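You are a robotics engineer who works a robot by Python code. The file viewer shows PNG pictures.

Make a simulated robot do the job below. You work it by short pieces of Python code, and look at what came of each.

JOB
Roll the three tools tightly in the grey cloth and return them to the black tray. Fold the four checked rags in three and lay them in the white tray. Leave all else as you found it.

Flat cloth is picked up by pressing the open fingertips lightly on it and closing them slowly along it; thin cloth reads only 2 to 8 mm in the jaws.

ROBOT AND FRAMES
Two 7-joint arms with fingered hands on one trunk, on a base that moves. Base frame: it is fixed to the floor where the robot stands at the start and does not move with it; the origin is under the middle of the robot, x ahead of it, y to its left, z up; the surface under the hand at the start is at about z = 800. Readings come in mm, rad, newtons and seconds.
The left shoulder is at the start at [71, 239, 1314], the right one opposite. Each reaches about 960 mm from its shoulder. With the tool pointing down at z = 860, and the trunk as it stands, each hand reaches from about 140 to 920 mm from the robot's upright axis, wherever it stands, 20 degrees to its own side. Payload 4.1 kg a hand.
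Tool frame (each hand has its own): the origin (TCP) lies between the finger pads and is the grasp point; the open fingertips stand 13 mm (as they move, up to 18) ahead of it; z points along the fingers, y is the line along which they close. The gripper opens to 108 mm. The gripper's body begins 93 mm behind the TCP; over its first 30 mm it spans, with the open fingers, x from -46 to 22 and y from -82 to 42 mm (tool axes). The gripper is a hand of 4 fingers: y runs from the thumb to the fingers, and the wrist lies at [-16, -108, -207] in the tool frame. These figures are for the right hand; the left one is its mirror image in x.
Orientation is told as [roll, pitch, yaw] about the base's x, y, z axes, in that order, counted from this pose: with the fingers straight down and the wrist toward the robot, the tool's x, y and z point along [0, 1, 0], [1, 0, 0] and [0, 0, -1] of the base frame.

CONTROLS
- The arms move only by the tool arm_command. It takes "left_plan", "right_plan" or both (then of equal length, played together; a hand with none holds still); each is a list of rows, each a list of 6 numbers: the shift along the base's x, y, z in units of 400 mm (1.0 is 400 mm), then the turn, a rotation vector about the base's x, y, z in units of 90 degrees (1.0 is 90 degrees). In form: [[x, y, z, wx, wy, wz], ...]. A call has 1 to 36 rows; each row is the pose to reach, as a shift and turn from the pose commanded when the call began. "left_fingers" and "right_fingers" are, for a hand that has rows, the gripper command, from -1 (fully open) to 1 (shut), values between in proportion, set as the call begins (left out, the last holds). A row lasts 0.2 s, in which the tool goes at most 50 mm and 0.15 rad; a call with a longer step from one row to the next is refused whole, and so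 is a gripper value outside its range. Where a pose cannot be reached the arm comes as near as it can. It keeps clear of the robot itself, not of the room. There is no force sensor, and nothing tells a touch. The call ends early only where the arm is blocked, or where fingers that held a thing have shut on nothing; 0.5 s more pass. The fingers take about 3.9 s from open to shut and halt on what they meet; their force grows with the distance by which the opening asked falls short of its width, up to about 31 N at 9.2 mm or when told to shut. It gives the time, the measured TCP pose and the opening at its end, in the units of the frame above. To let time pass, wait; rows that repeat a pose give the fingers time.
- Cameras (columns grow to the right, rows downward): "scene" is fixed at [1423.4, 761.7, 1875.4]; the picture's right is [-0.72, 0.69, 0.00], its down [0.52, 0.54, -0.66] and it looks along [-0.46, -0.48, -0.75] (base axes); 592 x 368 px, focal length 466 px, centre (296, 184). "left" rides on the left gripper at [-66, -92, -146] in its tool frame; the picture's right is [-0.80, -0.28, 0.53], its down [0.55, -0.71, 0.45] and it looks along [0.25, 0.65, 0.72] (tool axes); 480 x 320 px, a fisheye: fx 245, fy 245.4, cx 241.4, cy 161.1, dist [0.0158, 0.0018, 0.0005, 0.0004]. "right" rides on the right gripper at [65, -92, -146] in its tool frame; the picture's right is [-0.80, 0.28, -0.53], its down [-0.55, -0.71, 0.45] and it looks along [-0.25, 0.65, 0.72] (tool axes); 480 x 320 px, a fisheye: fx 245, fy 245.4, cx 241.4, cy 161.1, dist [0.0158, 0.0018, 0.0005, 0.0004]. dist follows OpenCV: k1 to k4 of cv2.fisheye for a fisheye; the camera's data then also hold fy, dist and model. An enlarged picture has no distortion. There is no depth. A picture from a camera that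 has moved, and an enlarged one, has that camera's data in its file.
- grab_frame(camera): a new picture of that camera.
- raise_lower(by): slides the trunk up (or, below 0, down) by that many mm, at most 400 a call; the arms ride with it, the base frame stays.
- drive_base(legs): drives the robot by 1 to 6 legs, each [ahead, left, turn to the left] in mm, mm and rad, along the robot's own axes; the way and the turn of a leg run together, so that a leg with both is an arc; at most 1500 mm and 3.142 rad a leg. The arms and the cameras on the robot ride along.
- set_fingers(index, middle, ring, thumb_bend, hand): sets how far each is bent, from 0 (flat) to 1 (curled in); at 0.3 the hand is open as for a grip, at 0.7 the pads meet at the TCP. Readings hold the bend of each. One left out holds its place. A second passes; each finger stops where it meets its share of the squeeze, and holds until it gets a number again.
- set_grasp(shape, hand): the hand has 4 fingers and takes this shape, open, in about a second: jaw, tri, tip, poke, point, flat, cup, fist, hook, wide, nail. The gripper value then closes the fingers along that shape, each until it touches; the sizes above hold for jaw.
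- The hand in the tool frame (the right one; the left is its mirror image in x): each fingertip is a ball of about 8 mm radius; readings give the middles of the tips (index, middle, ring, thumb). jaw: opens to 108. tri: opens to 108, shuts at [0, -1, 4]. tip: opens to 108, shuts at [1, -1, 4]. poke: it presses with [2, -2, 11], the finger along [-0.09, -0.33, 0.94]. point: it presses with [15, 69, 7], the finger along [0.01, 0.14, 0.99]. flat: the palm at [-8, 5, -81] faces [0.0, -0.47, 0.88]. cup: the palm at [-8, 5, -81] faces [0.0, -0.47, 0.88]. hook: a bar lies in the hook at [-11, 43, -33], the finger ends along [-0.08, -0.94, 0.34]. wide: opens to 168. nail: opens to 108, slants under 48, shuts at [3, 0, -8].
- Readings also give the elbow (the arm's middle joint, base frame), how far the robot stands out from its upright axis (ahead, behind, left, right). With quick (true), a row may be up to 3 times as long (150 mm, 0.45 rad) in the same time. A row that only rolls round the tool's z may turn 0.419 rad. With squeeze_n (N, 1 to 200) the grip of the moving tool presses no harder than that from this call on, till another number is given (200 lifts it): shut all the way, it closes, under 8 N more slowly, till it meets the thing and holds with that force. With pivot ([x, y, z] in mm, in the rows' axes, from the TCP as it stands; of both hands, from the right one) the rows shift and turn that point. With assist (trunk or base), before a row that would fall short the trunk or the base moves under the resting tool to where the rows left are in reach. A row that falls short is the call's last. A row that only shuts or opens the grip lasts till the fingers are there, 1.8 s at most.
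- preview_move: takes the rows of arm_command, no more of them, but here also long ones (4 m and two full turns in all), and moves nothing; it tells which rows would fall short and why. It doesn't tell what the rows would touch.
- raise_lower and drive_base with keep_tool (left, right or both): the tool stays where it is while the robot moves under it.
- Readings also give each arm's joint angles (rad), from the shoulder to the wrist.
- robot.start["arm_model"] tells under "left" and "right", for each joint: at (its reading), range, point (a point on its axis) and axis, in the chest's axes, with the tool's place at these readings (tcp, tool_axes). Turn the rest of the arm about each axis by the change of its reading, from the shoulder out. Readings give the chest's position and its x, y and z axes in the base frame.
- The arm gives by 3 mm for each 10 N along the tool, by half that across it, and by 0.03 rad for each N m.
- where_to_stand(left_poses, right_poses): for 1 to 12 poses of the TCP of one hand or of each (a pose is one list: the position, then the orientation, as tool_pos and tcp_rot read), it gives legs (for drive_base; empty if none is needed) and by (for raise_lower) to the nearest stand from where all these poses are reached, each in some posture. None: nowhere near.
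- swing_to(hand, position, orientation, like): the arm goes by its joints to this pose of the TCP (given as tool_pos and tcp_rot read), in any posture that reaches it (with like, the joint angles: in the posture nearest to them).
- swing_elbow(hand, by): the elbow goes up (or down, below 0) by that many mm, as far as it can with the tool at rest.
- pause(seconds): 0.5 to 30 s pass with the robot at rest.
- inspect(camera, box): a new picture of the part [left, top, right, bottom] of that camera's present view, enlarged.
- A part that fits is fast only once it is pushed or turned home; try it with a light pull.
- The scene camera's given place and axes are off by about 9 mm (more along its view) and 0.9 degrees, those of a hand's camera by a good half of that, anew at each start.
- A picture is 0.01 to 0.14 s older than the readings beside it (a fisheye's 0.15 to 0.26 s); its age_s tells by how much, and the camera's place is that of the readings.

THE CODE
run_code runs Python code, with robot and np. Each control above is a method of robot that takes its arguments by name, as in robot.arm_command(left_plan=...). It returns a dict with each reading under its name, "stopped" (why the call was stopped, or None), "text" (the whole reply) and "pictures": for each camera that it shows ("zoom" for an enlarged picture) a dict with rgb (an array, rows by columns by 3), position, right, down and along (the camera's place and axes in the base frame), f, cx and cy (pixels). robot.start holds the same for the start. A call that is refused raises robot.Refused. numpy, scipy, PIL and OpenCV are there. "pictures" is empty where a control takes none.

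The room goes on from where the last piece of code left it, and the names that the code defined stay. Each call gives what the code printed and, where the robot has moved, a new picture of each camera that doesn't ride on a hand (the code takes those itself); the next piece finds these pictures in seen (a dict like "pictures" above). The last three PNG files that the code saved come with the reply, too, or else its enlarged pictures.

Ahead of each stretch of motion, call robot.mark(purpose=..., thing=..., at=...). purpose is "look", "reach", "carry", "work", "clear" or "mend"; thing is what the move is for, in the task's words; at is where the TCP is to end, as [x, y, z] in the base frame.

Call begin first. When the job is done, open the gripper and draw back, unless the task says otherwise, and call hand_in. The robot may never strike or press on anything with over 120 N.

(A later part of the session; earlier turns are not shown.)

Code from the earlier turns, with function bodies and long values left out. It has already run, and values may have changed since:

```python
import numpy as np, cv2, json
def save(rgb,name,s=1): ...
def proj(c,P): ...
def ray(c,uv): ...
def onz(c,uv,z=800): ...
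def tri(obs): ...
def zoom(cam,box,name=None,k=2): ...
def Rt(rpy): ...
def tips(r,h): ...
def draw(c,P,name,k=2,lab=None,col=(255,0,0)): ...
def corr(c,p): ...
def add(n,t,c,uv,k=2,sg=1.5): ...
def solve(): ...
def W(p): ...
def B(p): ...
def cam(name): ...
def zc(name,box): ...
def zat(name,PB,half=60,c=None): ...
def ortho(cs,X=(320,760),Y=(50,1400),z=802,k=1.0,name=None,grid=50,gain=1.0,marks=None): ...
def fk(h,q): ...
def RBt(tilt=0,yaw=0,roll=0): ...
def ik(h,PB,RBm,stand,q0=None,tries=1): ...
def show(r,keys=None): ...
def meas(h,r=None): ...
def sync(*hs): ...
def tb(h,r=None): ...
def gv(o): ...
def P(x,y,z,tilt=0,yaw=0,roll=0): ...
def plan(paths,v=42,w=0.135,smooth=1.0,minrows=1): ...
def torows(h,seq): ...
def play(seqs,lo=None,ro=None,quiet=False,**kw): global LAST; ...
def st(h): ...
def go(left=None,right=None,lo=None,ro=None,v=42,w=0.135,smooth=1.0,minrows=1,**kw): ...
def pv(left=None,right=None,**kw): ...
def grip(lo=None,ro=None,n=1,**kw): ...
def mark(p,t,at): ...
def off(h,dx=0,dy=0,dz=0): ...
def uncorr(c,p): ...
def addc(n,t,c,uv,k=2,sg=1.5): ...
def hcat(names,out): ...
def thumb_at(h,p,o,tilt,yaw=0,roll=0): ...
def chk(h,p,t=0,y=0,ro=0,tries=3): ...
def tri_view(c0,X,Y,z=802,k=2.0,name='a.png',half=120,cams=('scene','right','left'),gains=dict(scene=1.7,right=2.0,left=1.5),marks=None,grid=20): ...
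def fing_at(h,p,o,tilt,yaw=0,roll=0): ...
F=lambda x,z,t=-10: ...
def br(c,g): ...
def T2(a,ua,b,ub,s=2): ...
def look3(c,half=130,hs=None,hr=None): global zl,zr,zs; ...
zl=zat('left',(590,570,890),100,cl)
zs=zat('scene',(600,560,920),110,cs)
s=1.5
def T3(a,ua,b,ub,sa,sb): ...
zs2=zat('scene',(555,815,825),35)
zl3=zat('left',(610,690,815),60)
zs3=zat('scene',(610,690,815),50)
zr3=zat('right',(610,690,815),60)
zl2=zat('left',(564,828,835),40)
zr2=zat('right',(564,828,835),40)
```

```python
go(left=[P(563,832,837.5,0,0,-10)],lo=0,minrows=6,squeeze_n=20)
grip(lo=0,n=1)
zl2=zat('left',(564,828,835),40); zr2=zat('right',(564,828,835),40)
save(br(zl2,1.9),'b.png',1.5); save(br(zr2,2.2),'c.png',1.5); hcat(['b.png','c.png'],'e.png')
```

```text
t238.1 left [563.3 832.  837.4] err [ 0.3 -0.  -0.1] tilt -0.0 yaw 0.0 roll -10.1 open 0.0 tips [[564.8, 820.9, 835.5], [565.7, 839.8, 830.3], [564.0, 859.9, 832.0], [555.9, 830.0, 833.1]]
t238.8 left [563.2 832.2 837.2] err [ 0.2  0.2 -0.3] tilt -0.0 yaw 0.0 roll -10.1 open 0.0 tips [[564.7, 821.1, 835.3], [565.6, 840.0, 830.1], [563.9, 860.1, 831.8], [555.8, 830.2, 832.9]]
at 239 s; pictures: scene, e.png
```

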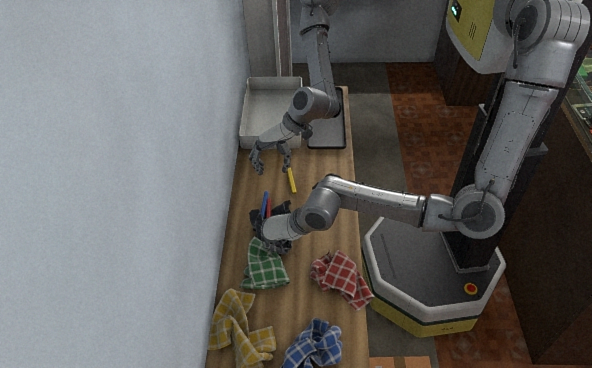

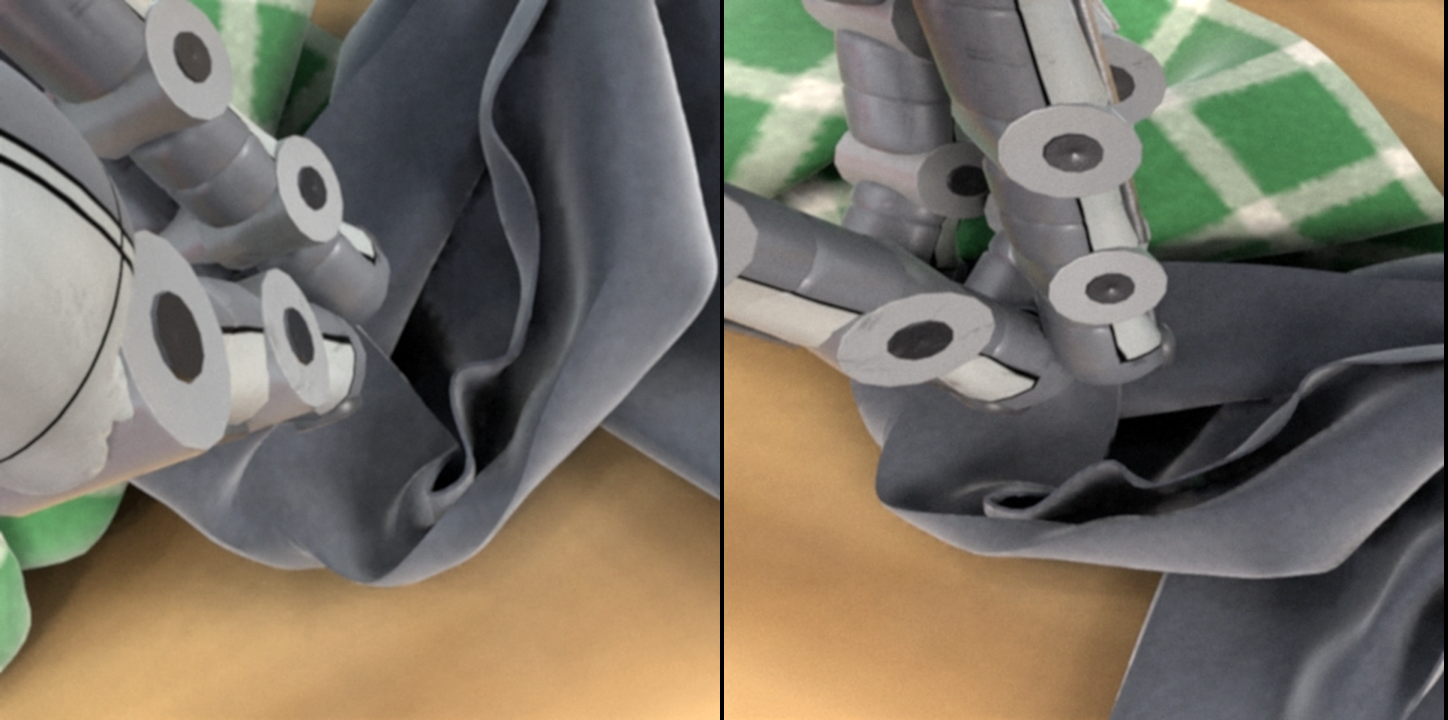

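```python
mark('mend','three tools',(609,680,814))
Lh=P(558,835,850,0,0,-35)
a0=fing_at('right',(613,600,835),42,-12); a1=fing_at('right',(613.5,607,810.5),42,-12); a2=fing_at('right',(615.5,644,810.5),42,-12)
go(left=[P(560,834,846,0,0,-28),Lh],right=[a0,a1],ro=42,v=[35,18])
go(right=[a2],v=14)
go(right=[fing_at('right',(616,642,828),42,-8),P(609,678,832,0,-1),P(609,680,815,0,-1)],v=[18,25,14],smooth=0.6)
zl3=zat('left',(610,690,815),60); zs3=zat('scene',(610,690,815),50); zr3=zat('right',(610,690,815),60)
save(br(zl3,1.7),'b.png',1.5); save(br(zr3,2.0),'c.png',1.5); hcat(['b.png','c.png'],'e.png')
```

```text
t240.9 left [558.5 835.2 850.3] err [0.5 0.2 0.3] tilt 0.1 yaw 0.4 roll -34.9 open 0.0 tips [[560.1, 824.3, 853.2], [560.9, 839.3, 840.6], [559.1, 858.2, 833.7], [551.2, 831.5, 847.2]]
t240.9 right [585.4 606.9 821.9] err [-0.6 -0.1  1.1] tilt -12.2 yaw 0.1 roll 0.0 open 41.4 tips [[612.7, 616.0, 811.0], [613.4, 596.7, 811.1], [613.7, 578.6, 816.3], [556.3, 606.1, 824.7]]
t242.2 right [587.7 644.  821.7] err [-0.3  0.   0.9] tilt -12.1 yaw 0.0 roll 0.0 open 41.4 tips [[615.1, 653.1, 810.8], [615.7, 633.8, 811.0], [616.0, 615.7, 816.2], [558.6, 643.2, 824.5]]
t243.8 right [609.4 680.1 815.4] err [0.4 0.1 0.4] tilt -0.0 yaw -0.9 roll -0.1 open 41.4 tips [[638.5, 688.7, 810.5], [638.8, 669.4, 810.8], [637.7, 651.4, 816.0], [580.3, 679.7, 812.0]]
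at 244 s; pictures: scene, e.png
```

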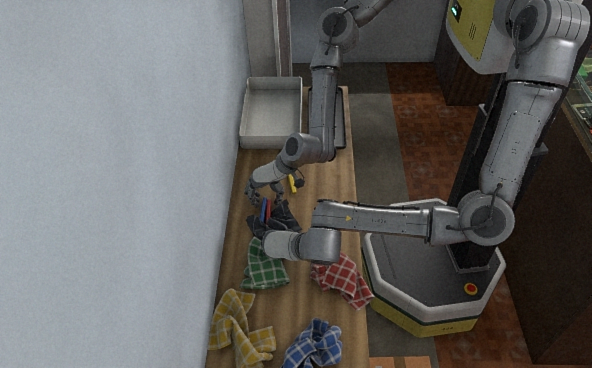

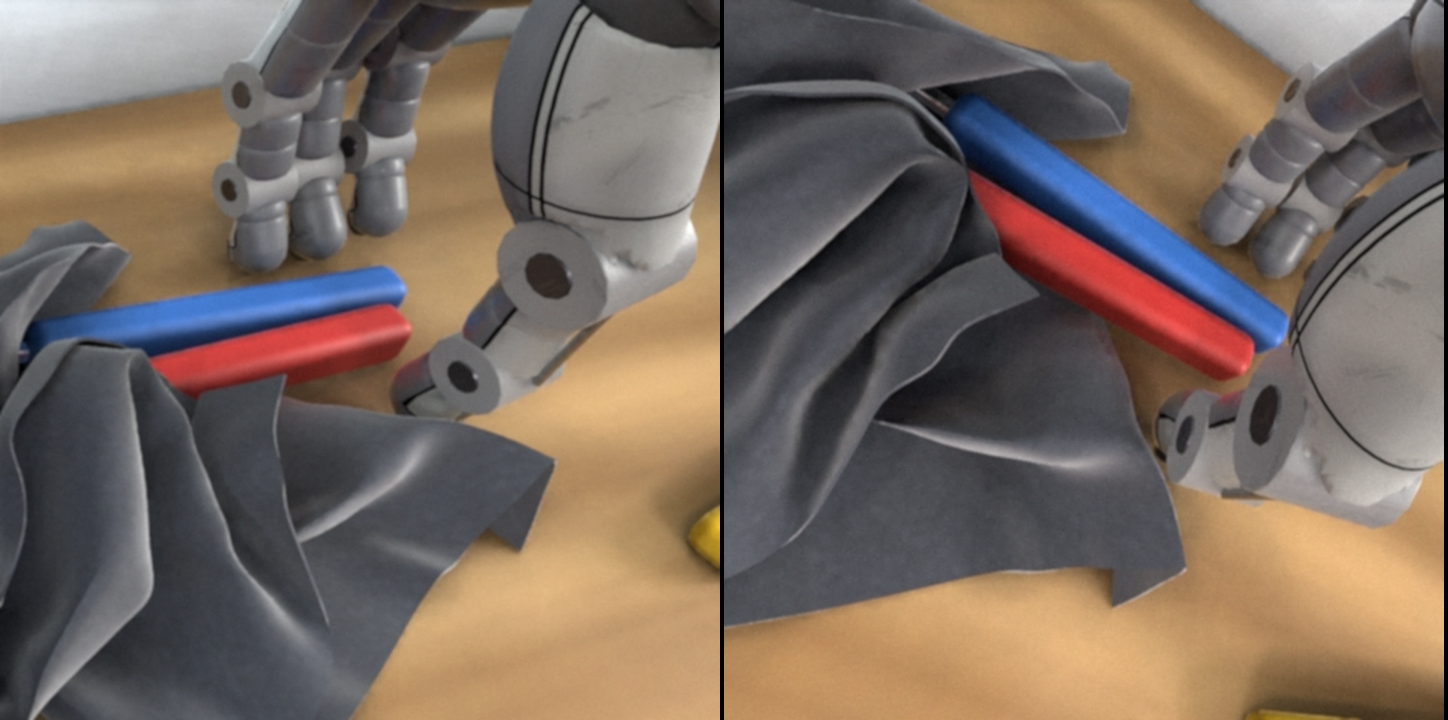

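```python
go(right=[P(610,680,813.6,0,-1)],ro=12,minrows=5,squeeze_n=12)
grip(ro=12,n=1)
go(left=[P(556,840,852,0,0,-35),P(552,850,856,0,0,-35)],right=[P(609,640,814.2,0,-1),P(602,574,814.2,0,0)],v=22)
zl3=zat('left',(600,690,815),110); zr3=zat('right',(600,680,815),100)
save(br(zl3,1.7),'b.png',1.5); save(br(zr3,2.0),'c.png',1.5); hcat(['b.png','c.png'],'e.png')
```

```text
t250.1 right [609.6 680.  814.8] err [-0.4  0.   1.2] tilt -0.0 yaw -0.9 roll -0.1 open 19.5 tips [[625.7, 688.5, 810.9], [625.6, 670.2, 810.8], [619.2, 652.2, 814.6], [590.5, 679.6, 812.0]]
t250.9 right [609.6 679.9 814.8] err [-0.4 -0.1  1.2] tilt -0.0 yaw -0.9 roll -0.1 open 18.9 tips [[625.7, 688.3, 810.9], [625.6, 670.0, 810.8], [619.2, 652.0, 814.6], [590.5, 679.5, 812.0]]
t253.5 left [552.5 850.4 855.7] err [ 0.5  0.4 -0.3] tilt 0.1 yaw 0.4 roll -34.8 open 0.0 tips [[554.1, 839.5, 858.6], [554.9, 854.5, 846.0], [553.1, 873.5, 839.2], [545.2, 846.7, 852.6]]
t253.5 right [602.4 574.2 814.7] err [0.4 0.2 0.5] tilt -0.0 yaw -0.1 roll -0.1 open 19.8 tips [[618.4, 582.9, 810.8], [618.6, 564.6, 810.7], [612.3, 546.5, 814.5], [583.3, 573.6, 811.9]]
at 254 s; pictures: scene, e.png
```

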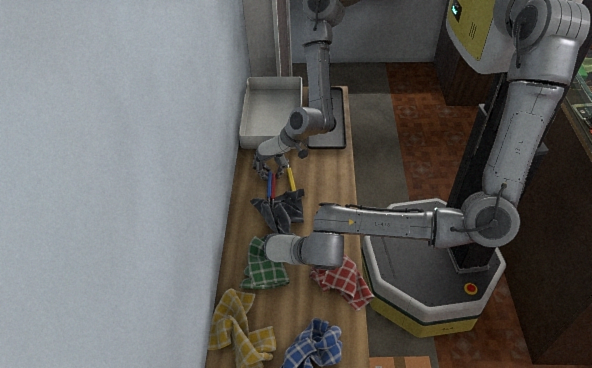

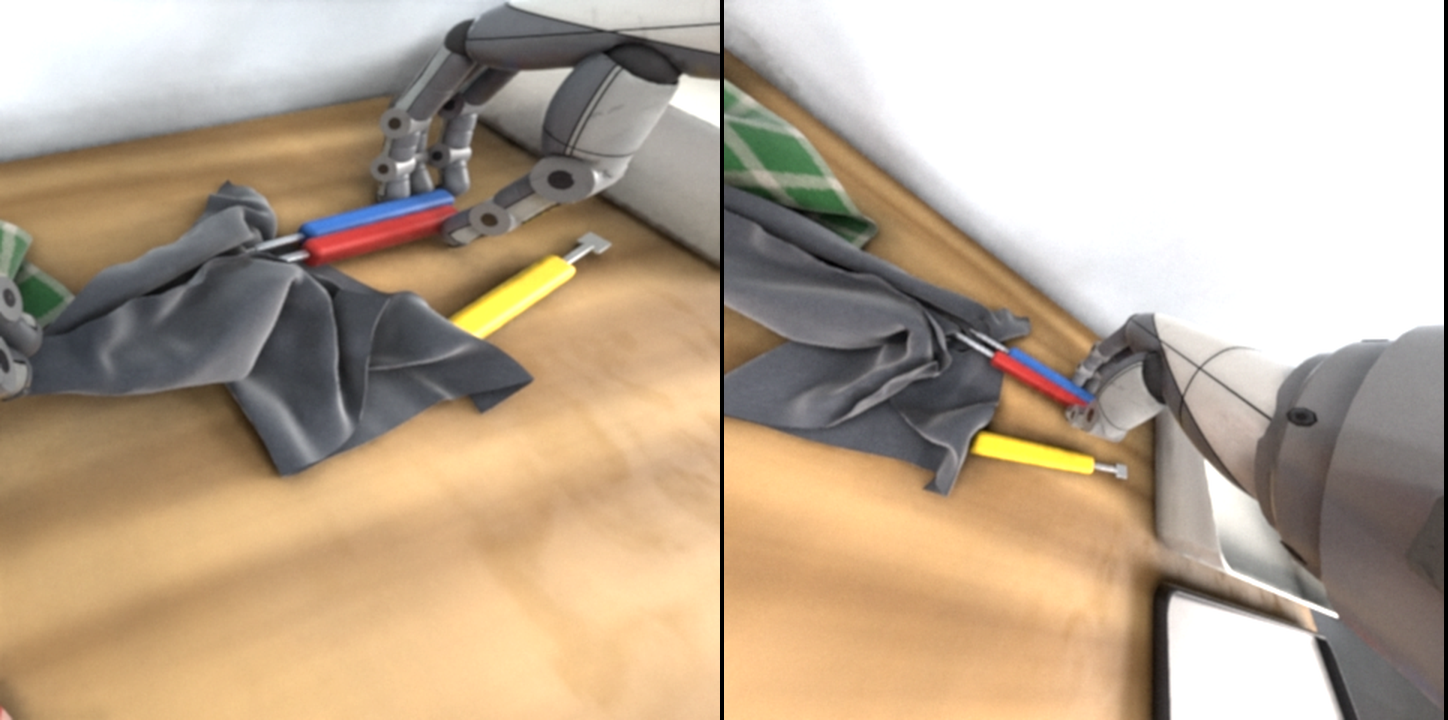

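```python
mark('mend','grey cloth',(525,905,930))
go(left=[P(545,895,875,0,0,-35),P(525,905,935,0,0,-35)],v=22)
zl3=zat('left',(590,720,815),110); zr3=zat('right',(590,700,815),80)
save(br(zl3,1.7),'b.png',1.5); save(br(zr3,2.0),'c.png',1.5); hcat(['b.png','c.png'],'e.png')
```

```text
t255.9 left [524.9 905.3 934.7] err [-0.1  0.3 -0.3] tilt 0.1 yaw 0.4 roll -34.8 open 0.0 tips [[526.5, 894.4, 937.6], [527.8, 910.2, 925.4], [525.4, 928.4, 918.2], [517.5, 901.6, 931.6]]
at 256 s; pictures: scene, e.png
```

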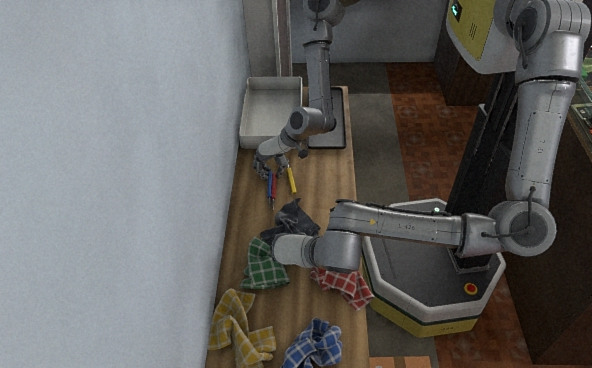

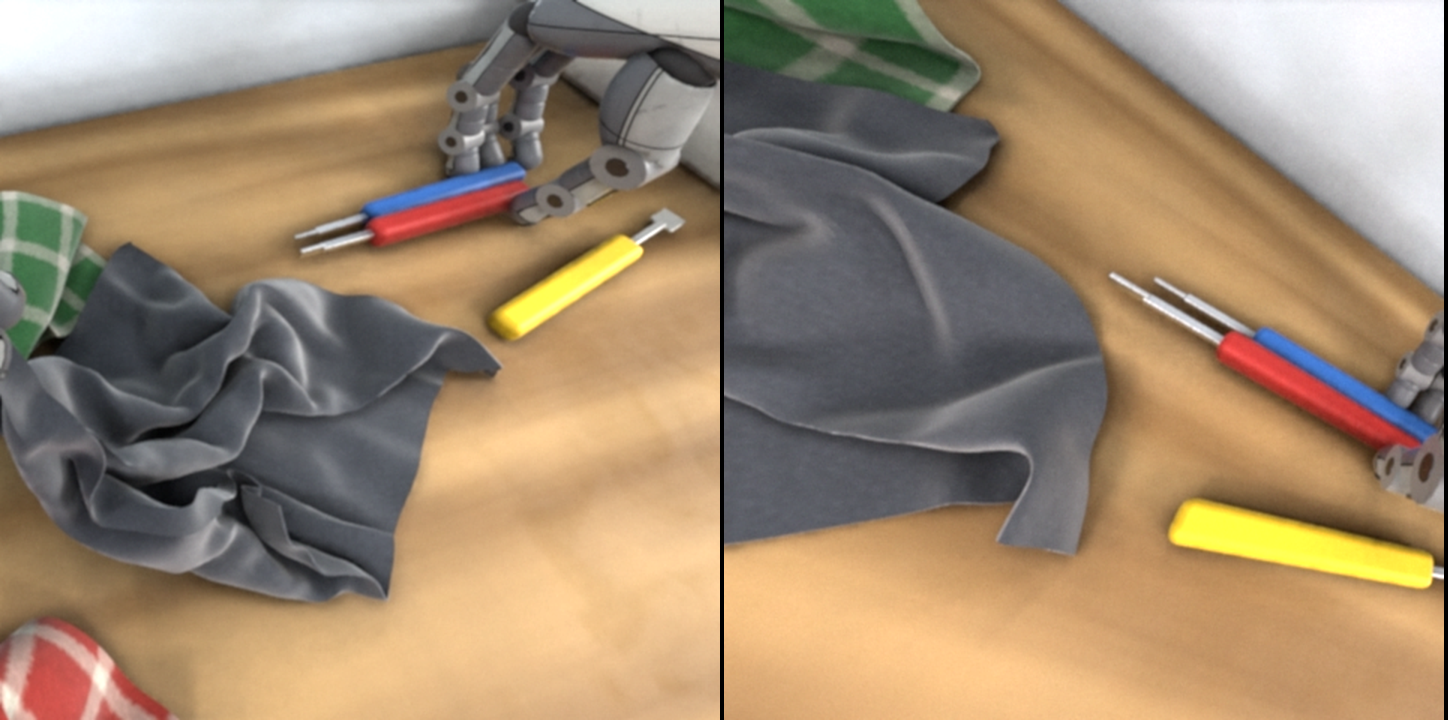

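```python
o=tri_view([580,610],(510,650),(470,730),z=811,k=2.4,half=100,grid=10)
```

```text
at 259 s; pictures: a.png
```

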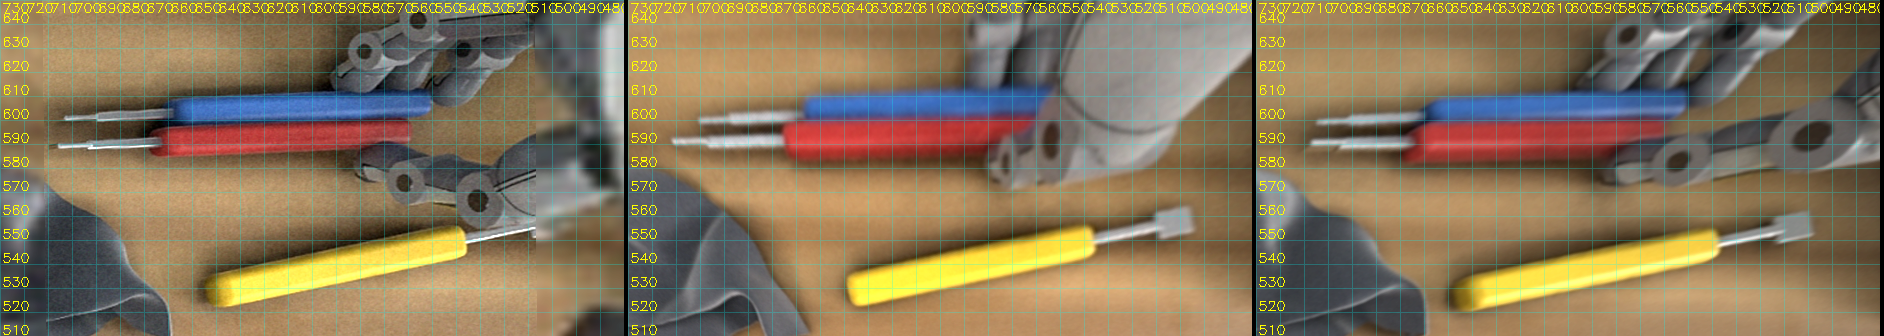

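```python
chk('left',(530,810,1170),0,0,-55); chk('left',(530,810,1170),20,0,-55)
mark('mend','three tools',(540.4,582,814))
grip(ro=32,n=1)
go(left=[P(525,895,980,0,0,-40),P(528,850,1110,0,0,-50),P(530,815,1170,0,0,-55)],right=[P(602,574,842,0,2),P(541,582,842,0,11.4),P(540.4,582,814.5,0,11.4)],v=[30,42,30],smooth=0.7)
zl3=zat('left',(560,600,815),70); zr3=zat('right',(555,590,815),60)
save(br(zl3,1.7),'b.png',1.5); save(br(zr3,2.0),'c.png',1.5); hcat(['b.png','c.png'],'e.png')
```

```text
left (530, 810, 1170) 0 0 -55 [ 0.31  0.94 -0.15  1.99  1.55 -0.96  0.69] err 0.0 margin 0.52 elbow [  92. 1034. 1189.] wrist [ 422.  989. 1275.]
   left (530, 810, 1170) 20 0 -55 [ 0.18  0.83 -0.05  2.02  1.57 -0.79  0.33] err 0.0 margin 0.49 elbow [  60. 1008. 1146.] wrist [ 392.  989. 1232.]
t260.6 right [601.9 573.9 813.8] err [-0.1 -0.1 -0.4] tilt -0.1 yaw 0.0 roll 0.0 open 33.3 tips [[626.3, 582.7, 810.0], [625.6, 563.9, 810.0], [626.1, 546.5, 814.4], [578.5, 571.4, 811.1]]
t262.9 left [ 530.5  816.1 1169.9] err [ 0.5  1.1 -0.1] tilt -0.2 yaw 0.2 roll -55.0 open 0.0 tips [[534.4, 806.1, 1176.3], [533.3, 817.5, 1159.5], [531.0, 832.1, 1146.4], [525.0, 812.5, 1167.8]]
t262.9 right [540.3 581.7 814.4] err [-0.1 -0.3 -0.1] tilt -0.1 yaw 11.3 roll -0.3 open 32.7 tips [[561.3, 594.8, 810.5], [565.5, 576.6, 810.6], [569.4, 559.6, 815.1], [517.8, 574.7, 811.8]]
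at 263 s; pictures: scene, e.png
```

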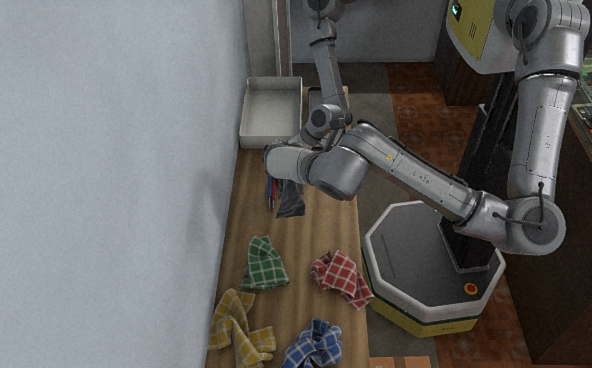

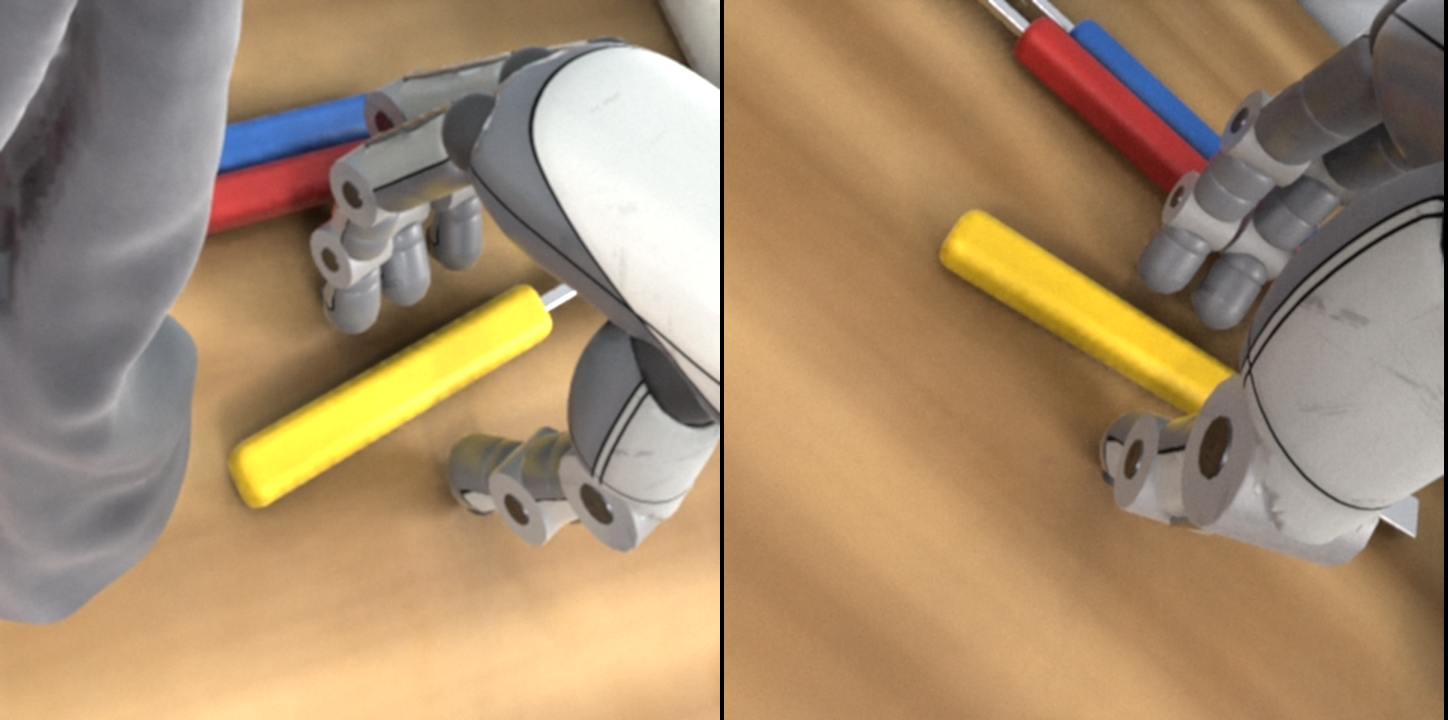

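```python
grip(ro=0,n=1,squeeze_n=12)
mark('mend','three tools',(598.3,641,829))
go(right=[P(541,583,838,0,11.4),P(597,639,842,0,2.2),P(598.3,641,833,0,2.2)],v=[22,35,12],smooth=0.7)
o=tri_view([598,630],(560,640),(530,730),z=818,k=3.2,half=80,grid=10,cams=('right','left'))
zl3=zat('left',(598,630,820),70); zr3=zat('right',(598,655,820),50)
save(br(zl3,1.7),'b.png',1.5); save(br(zr3,2.0),'c.png',1.5); hcat(['b.png','c.png'],'e.png')
```

```text
t268.4 right [540.4 581.5 815. ] err [ 0.  -0.5  0.5] tilt -0.1 yaw 11.3 roll -0.3 open 7.8 tips [[548.9, 592.1, 811.0], [551.6, 574.6, 809.7], [552.7, 554.8, 815.3], [526.3, 578.6, 812.6]]
t270.7 right [598.5 640.9 833.4] err [ 0.2 -0.1  0.4] tilt -0.0 yaw 2.5 roll -0.1 open 8.4 tips [[608.5, 650.2, 829.5], [607.0, 632.4, 828.7], [606.5, 612.7, 833.7], [584.1, 640.3, 831.0]]
at 272 s; pictures: scene, a.png, e.png
```

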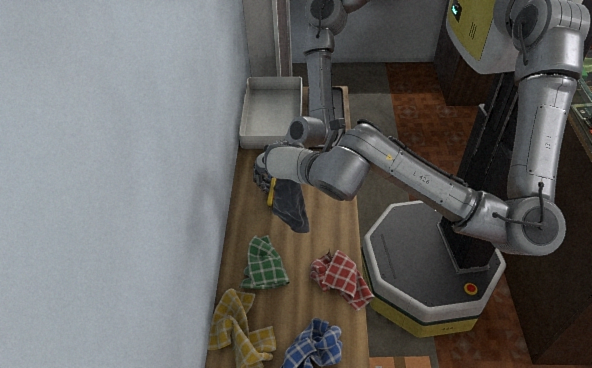

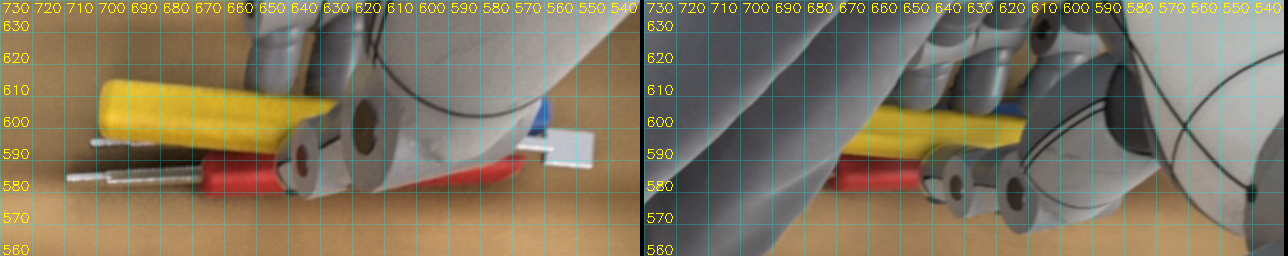

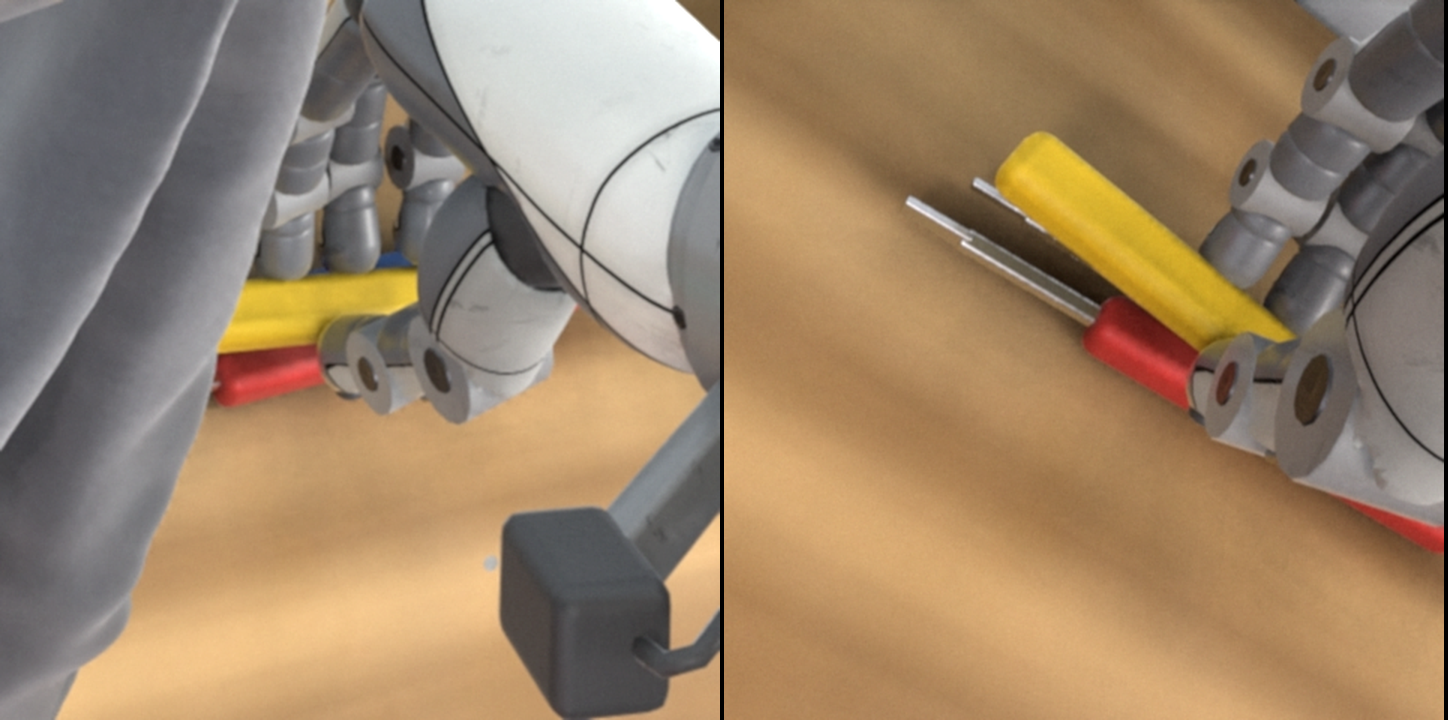

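```python
go(right=[P(600.7,641,831.5,0,9.2),P(600.7,641,828.4,0,9.2)],v=4,w=0.06)
grip(ro=28,n=1)
mark('mend','grey cloth',(540,600,930))
go(right=[P(600.7,641,865,0,9,0),P(560,600,920,0,0,35),P(540,590,935,0,0,55)],v=[20,42,42])
o=tri_view([598,630],(560,640),(530,730),z=818,k=3.2,half=80,grid=10,cams=('right','left'))
cr=cam('right'); cl=cam('left'); zs=zat('scene',(530,800,960),130)
save(br(cr,2.0),'b.png',2); save(br(zs,1.7),'d.png',2)
```

```text
t272.8 right [600.5 641.1 829.1] err [-0.2  0.1  0.7] tilt -0.1 yaw 9.4 roll 0.0 open 8.7 tips [[609.4, 651.5, 825.2], [610.0, 633.7, 824.4], [611.9, 614.1, 829.3], [584.9, 638.5, 825.9]]
t274.6 right [600.4 641.3 828.6] err [-0.3  0.3  0.2] tilt -0.2 yaw 9.4 roll 0.0 open 27.9 tips [[620.1, 653.2, 824.6], [623.4, 636.5, 824.3], [626.9, 617.5, 828.9], [578.0, 635.8, 825.0]]
t277.3 right [539.8 590.2 935.9] err [-0.2  0.2  0.9] tilt 0.1 yaw 0.2 roll 54.6 open 27.9 tips [[561.2, 598.3, 940.6], [561.7, 588.7, 926.6], [562.1, 573.8, 913.5], [516.8, 592.1, 932.3]]
at 277 s; pictures: scene, a.png, b.png, d.png
```

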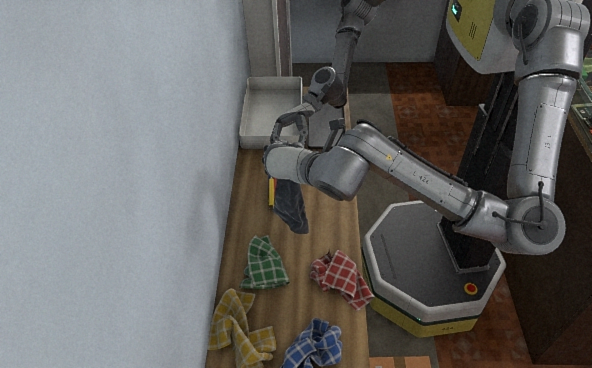

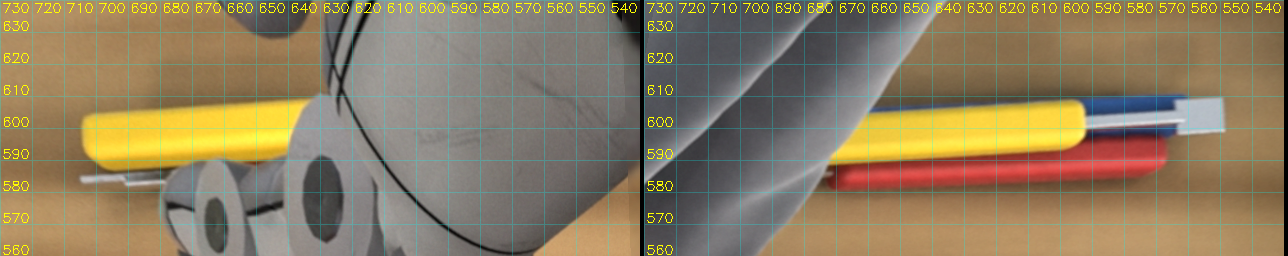

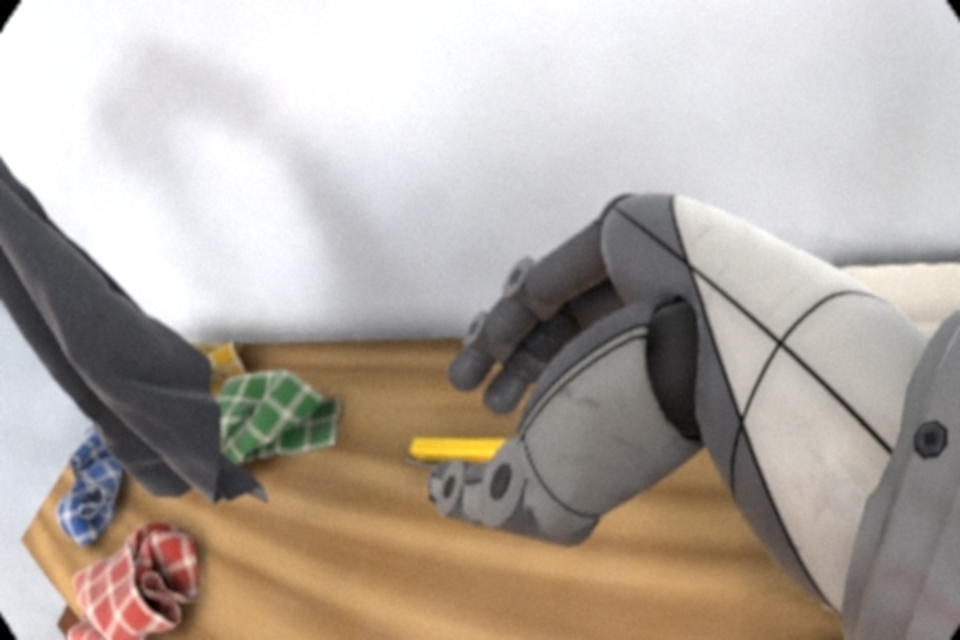

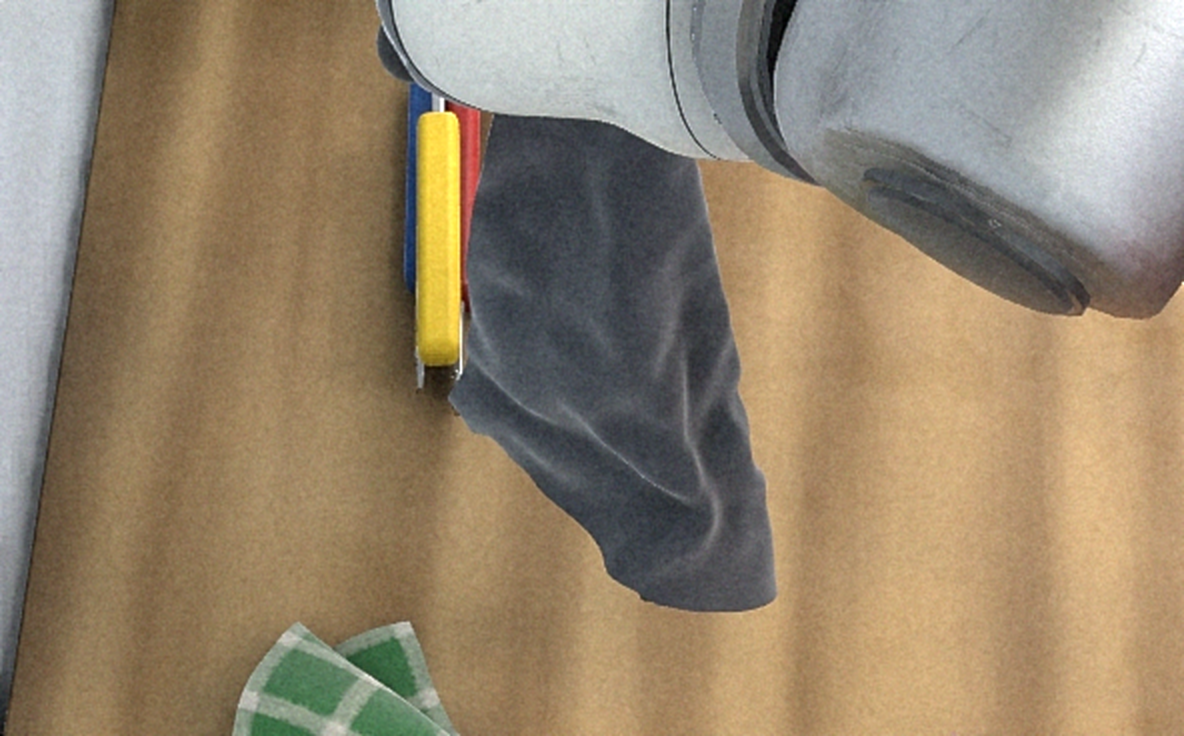

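```python
cr=cam('right'); cl=cam('left'); cs=cam('scene')
zr=zc('right',[0,100,160,270]); zl=zat('left',(530,810,950),90,cl); zs=zat('scene',(530,800,940),90,cs)
save(br(zr,2.4),'a.png',2); save(br(zl,1.9),'b.png',2); save(br(zs,1.9),'c.png',2)
```

```text
at 277 s; pictures: a.png, b.png, c.png
```

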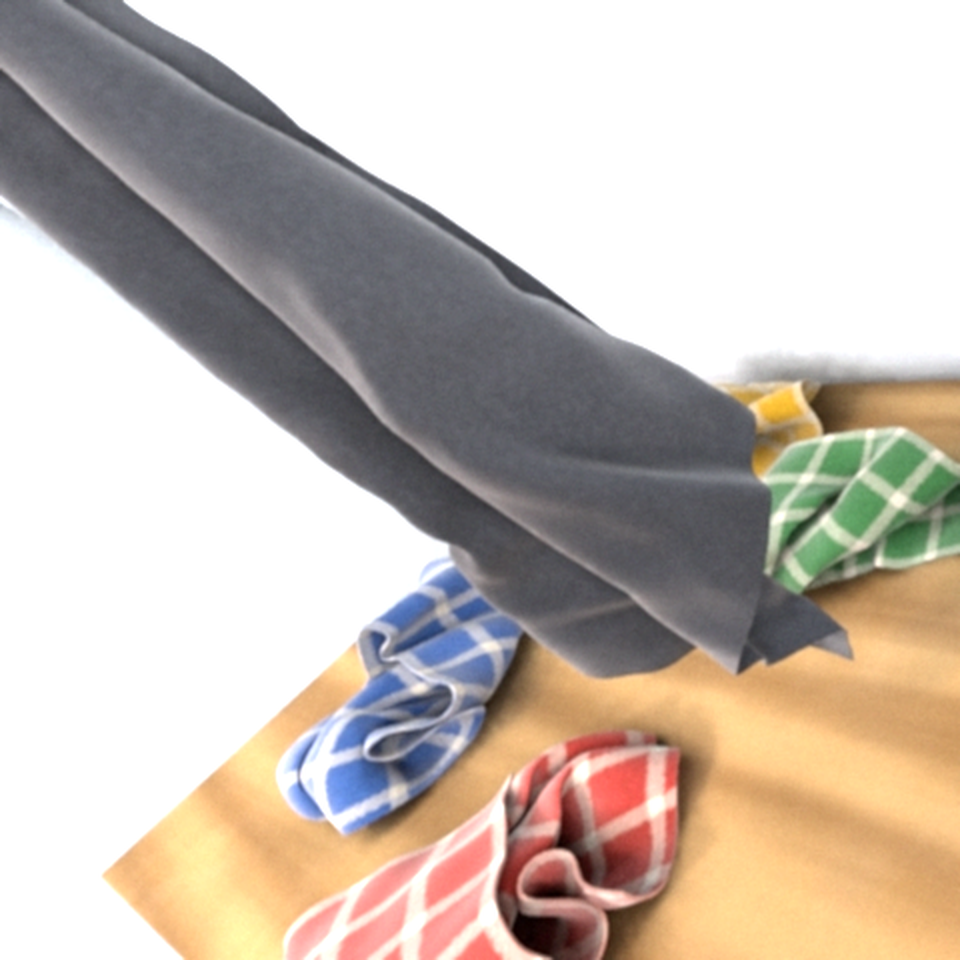

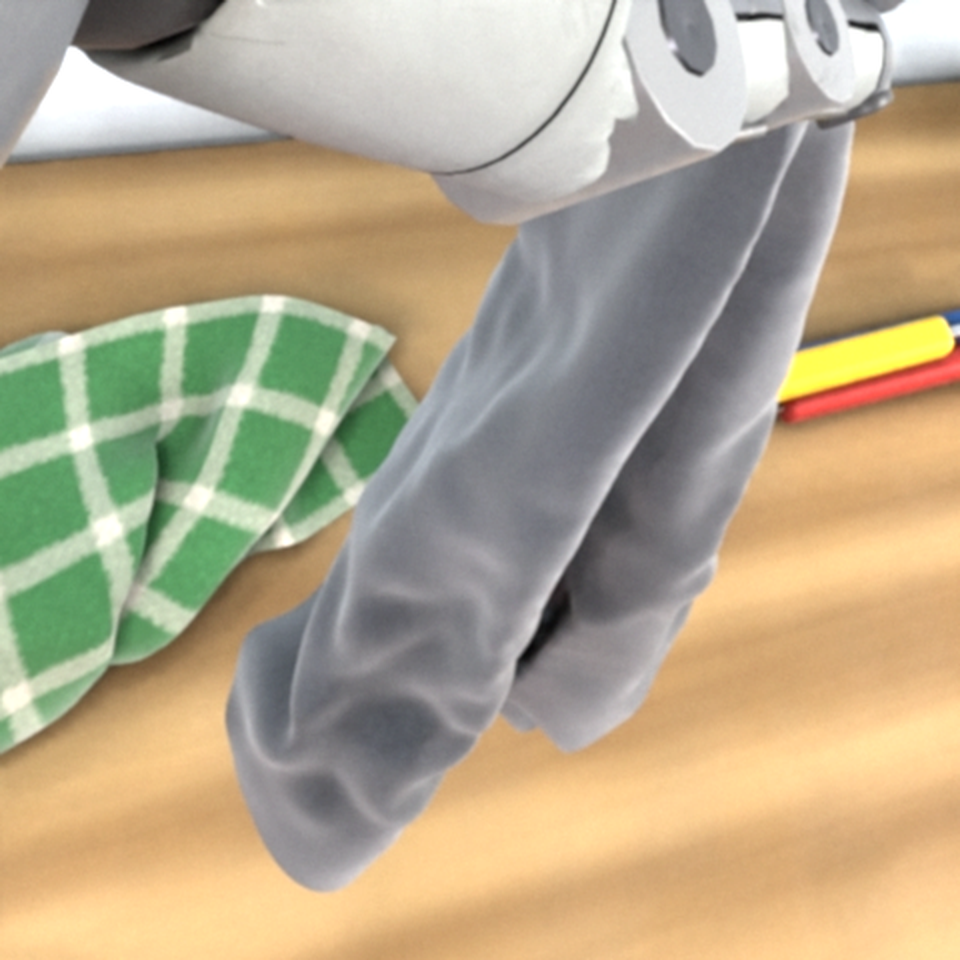

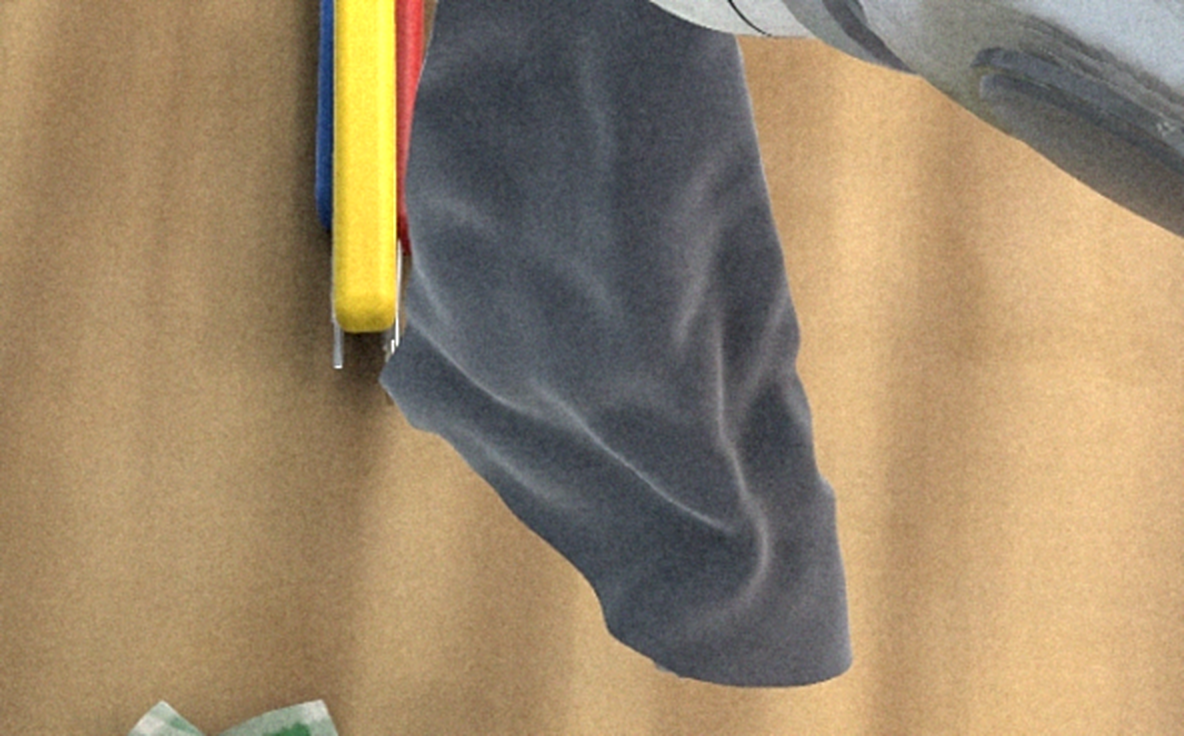

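```python
def onsph(c,uv,ctr,R):
    o=B(np.asarray(c['position'])); d=B(np.asarray(c['position'])+ray(c,np.array(uv)))-o
    ctr=np.array(ctr,float); b=d@(o-ctr); disc=b*b-((o-ctr)@(o-ctr)-R*R)
    if disc<0: return None
    return [(o+d*(-b+sg*np.sqrt(disc))).round(1) for sg in(-1,1)]
def rayB(c,uv,ts):
    o=B(np.asarray(c['position'])); d=B(np.asarray(c['position'])+ray(c,np.array(uv)))-o
    return [(o+d*t).round(1).tolist() for t in ts]
ctr=(530,815,1166)
print(T3(zr,(755,420),zs,(382,378),2,2))
for R in (228,250):
    print(R,'right',onsph(zr,np.array((755,420))/2,ctr,R),'scene',onsph(zs,np.array((382,378))/2,ctr,R))
print('low',rayB(zr,np.array((852,657))/2,(330,360,390,420)))
print('lobe1',T3(zr,(737,672),zl,(570,750),2,2),'lobe2',T3(zr,(600,676),zl,(325,890),2,2),T3(zs,(850,665),zl,(325,890),2,2))
print('c1',rayB(zr,np.array((755,420))/2,(280,300,320,340,360)))
print('c2',rayB(zs,np.array((382,378))/2,(1150,1170,1190,1210,1230)))
```

```text
(array([573.9, 800.4, 930.4]), 2.3)
228 right [array([516. , 664.5, 995.3]), array([559.4, 770.7, 944.3])] scene [array([ 541.9, 1033.4, 1230.4]), array([574.8, 808.8, 942.5])]
250 right [array([ 496.2,  615.9, 1018.6]), array([579.2, 819.3, 920.9])] scene [array([ 539.5, 1049.8, 1251.4]), array([577.2, 792.4, 921.5])]
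low [[514.7, 755.8, 863.0], [520.4, 778.4, 844.1], [526.1, 801.0, 825.2], [531.9, 823.6, 806.3]]
lobe1 (array([496.5, 782.3, 881.2]), 0.0) lobe2 (array([483.3, 843.7, 886.4]), 0.4) (array([482.1, 845.1, 897.5]), 0.5)
c1 [[548.6, 744.2, 957.0], [555.5, 761.1, 948.9], [562.4, 778.0, 940.8], [569.3, 794.9, 932.6], [576.2, 811.9, 924.5]]
c2 [[570.5, 838.2, 980.3], [572.3, 826.0, 964.6], [574.1, 813.7, 948.8], [575.9, 801.5, 933.1], [577.6, 789.2, 917.4]]
at 277 s; pictures: none, as the robot has not moved
```

```python
chk('left',(550,810,1170),35,-65,-20); chk('right',(545,670,945),0,0,75)
mark('mend','grey cloth',(545,660,950))
go(left=[P(550,810,1170,35,-65,-20)],right=[P(545,660,950,0,0,75)],w=0.09,smooth=2.5)
cr=cam('right'); cl=cam('left'); cs=cam('scene')
zr=zat('right',(550,790,930),60,cr); zl=zat('left',(550,800,950),80,cl); zs=zat('scene',(550,800,940),90,cs)
save(br(zr,2.4),'a.png',2); save(br(zl,1.9),'b.png',2); save(br(zs,1.9),'c.png',2)
```

```text
left (550, 810, 1170) 35 -65 -20 [ 0.61  0.66  0.03  1.45  1.96 -1.63 -0.76] err 0.0 margin 0.37 elbow [ 217.  965. 1178.] wrist [ 545. 1025. 1263.]
   right (545, 670, 945) 0 0 75 [ 0.22  0.15 -0.77  1.32 -0.63 -0.02  2.31] err 0.1 margin 0.55 elbow [ 200.  234. 1027.] wrist [437. 466. 983.]
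t281.5 left [ 550.7  810.5 1169.8] err [ 0.7  0.5 -0.2] tilt 35.0 yaw -64.7 roll -20.4 open 0.0 tips [[541.5, 804.4, 1170.7], [559.5, 808.3, 1163.6], [577.4, 815.9, 1161.8], [546.8, 812.8, 1163.0]]
t281.5 right [545.1 660.1 949.8] err [ 0.1  0.1 -0.2] tilt 0.2 yaw -0.1 roll 74.9 open 27.9 tips [[566.5, 666.0, 957.1], [567.0, 661.9, 940.6], [567.4, 652.4, 923.1], [522.1, 663.2, 947.1]]
at 282 s; pictures: scene, a.png, b.png, c.png
```

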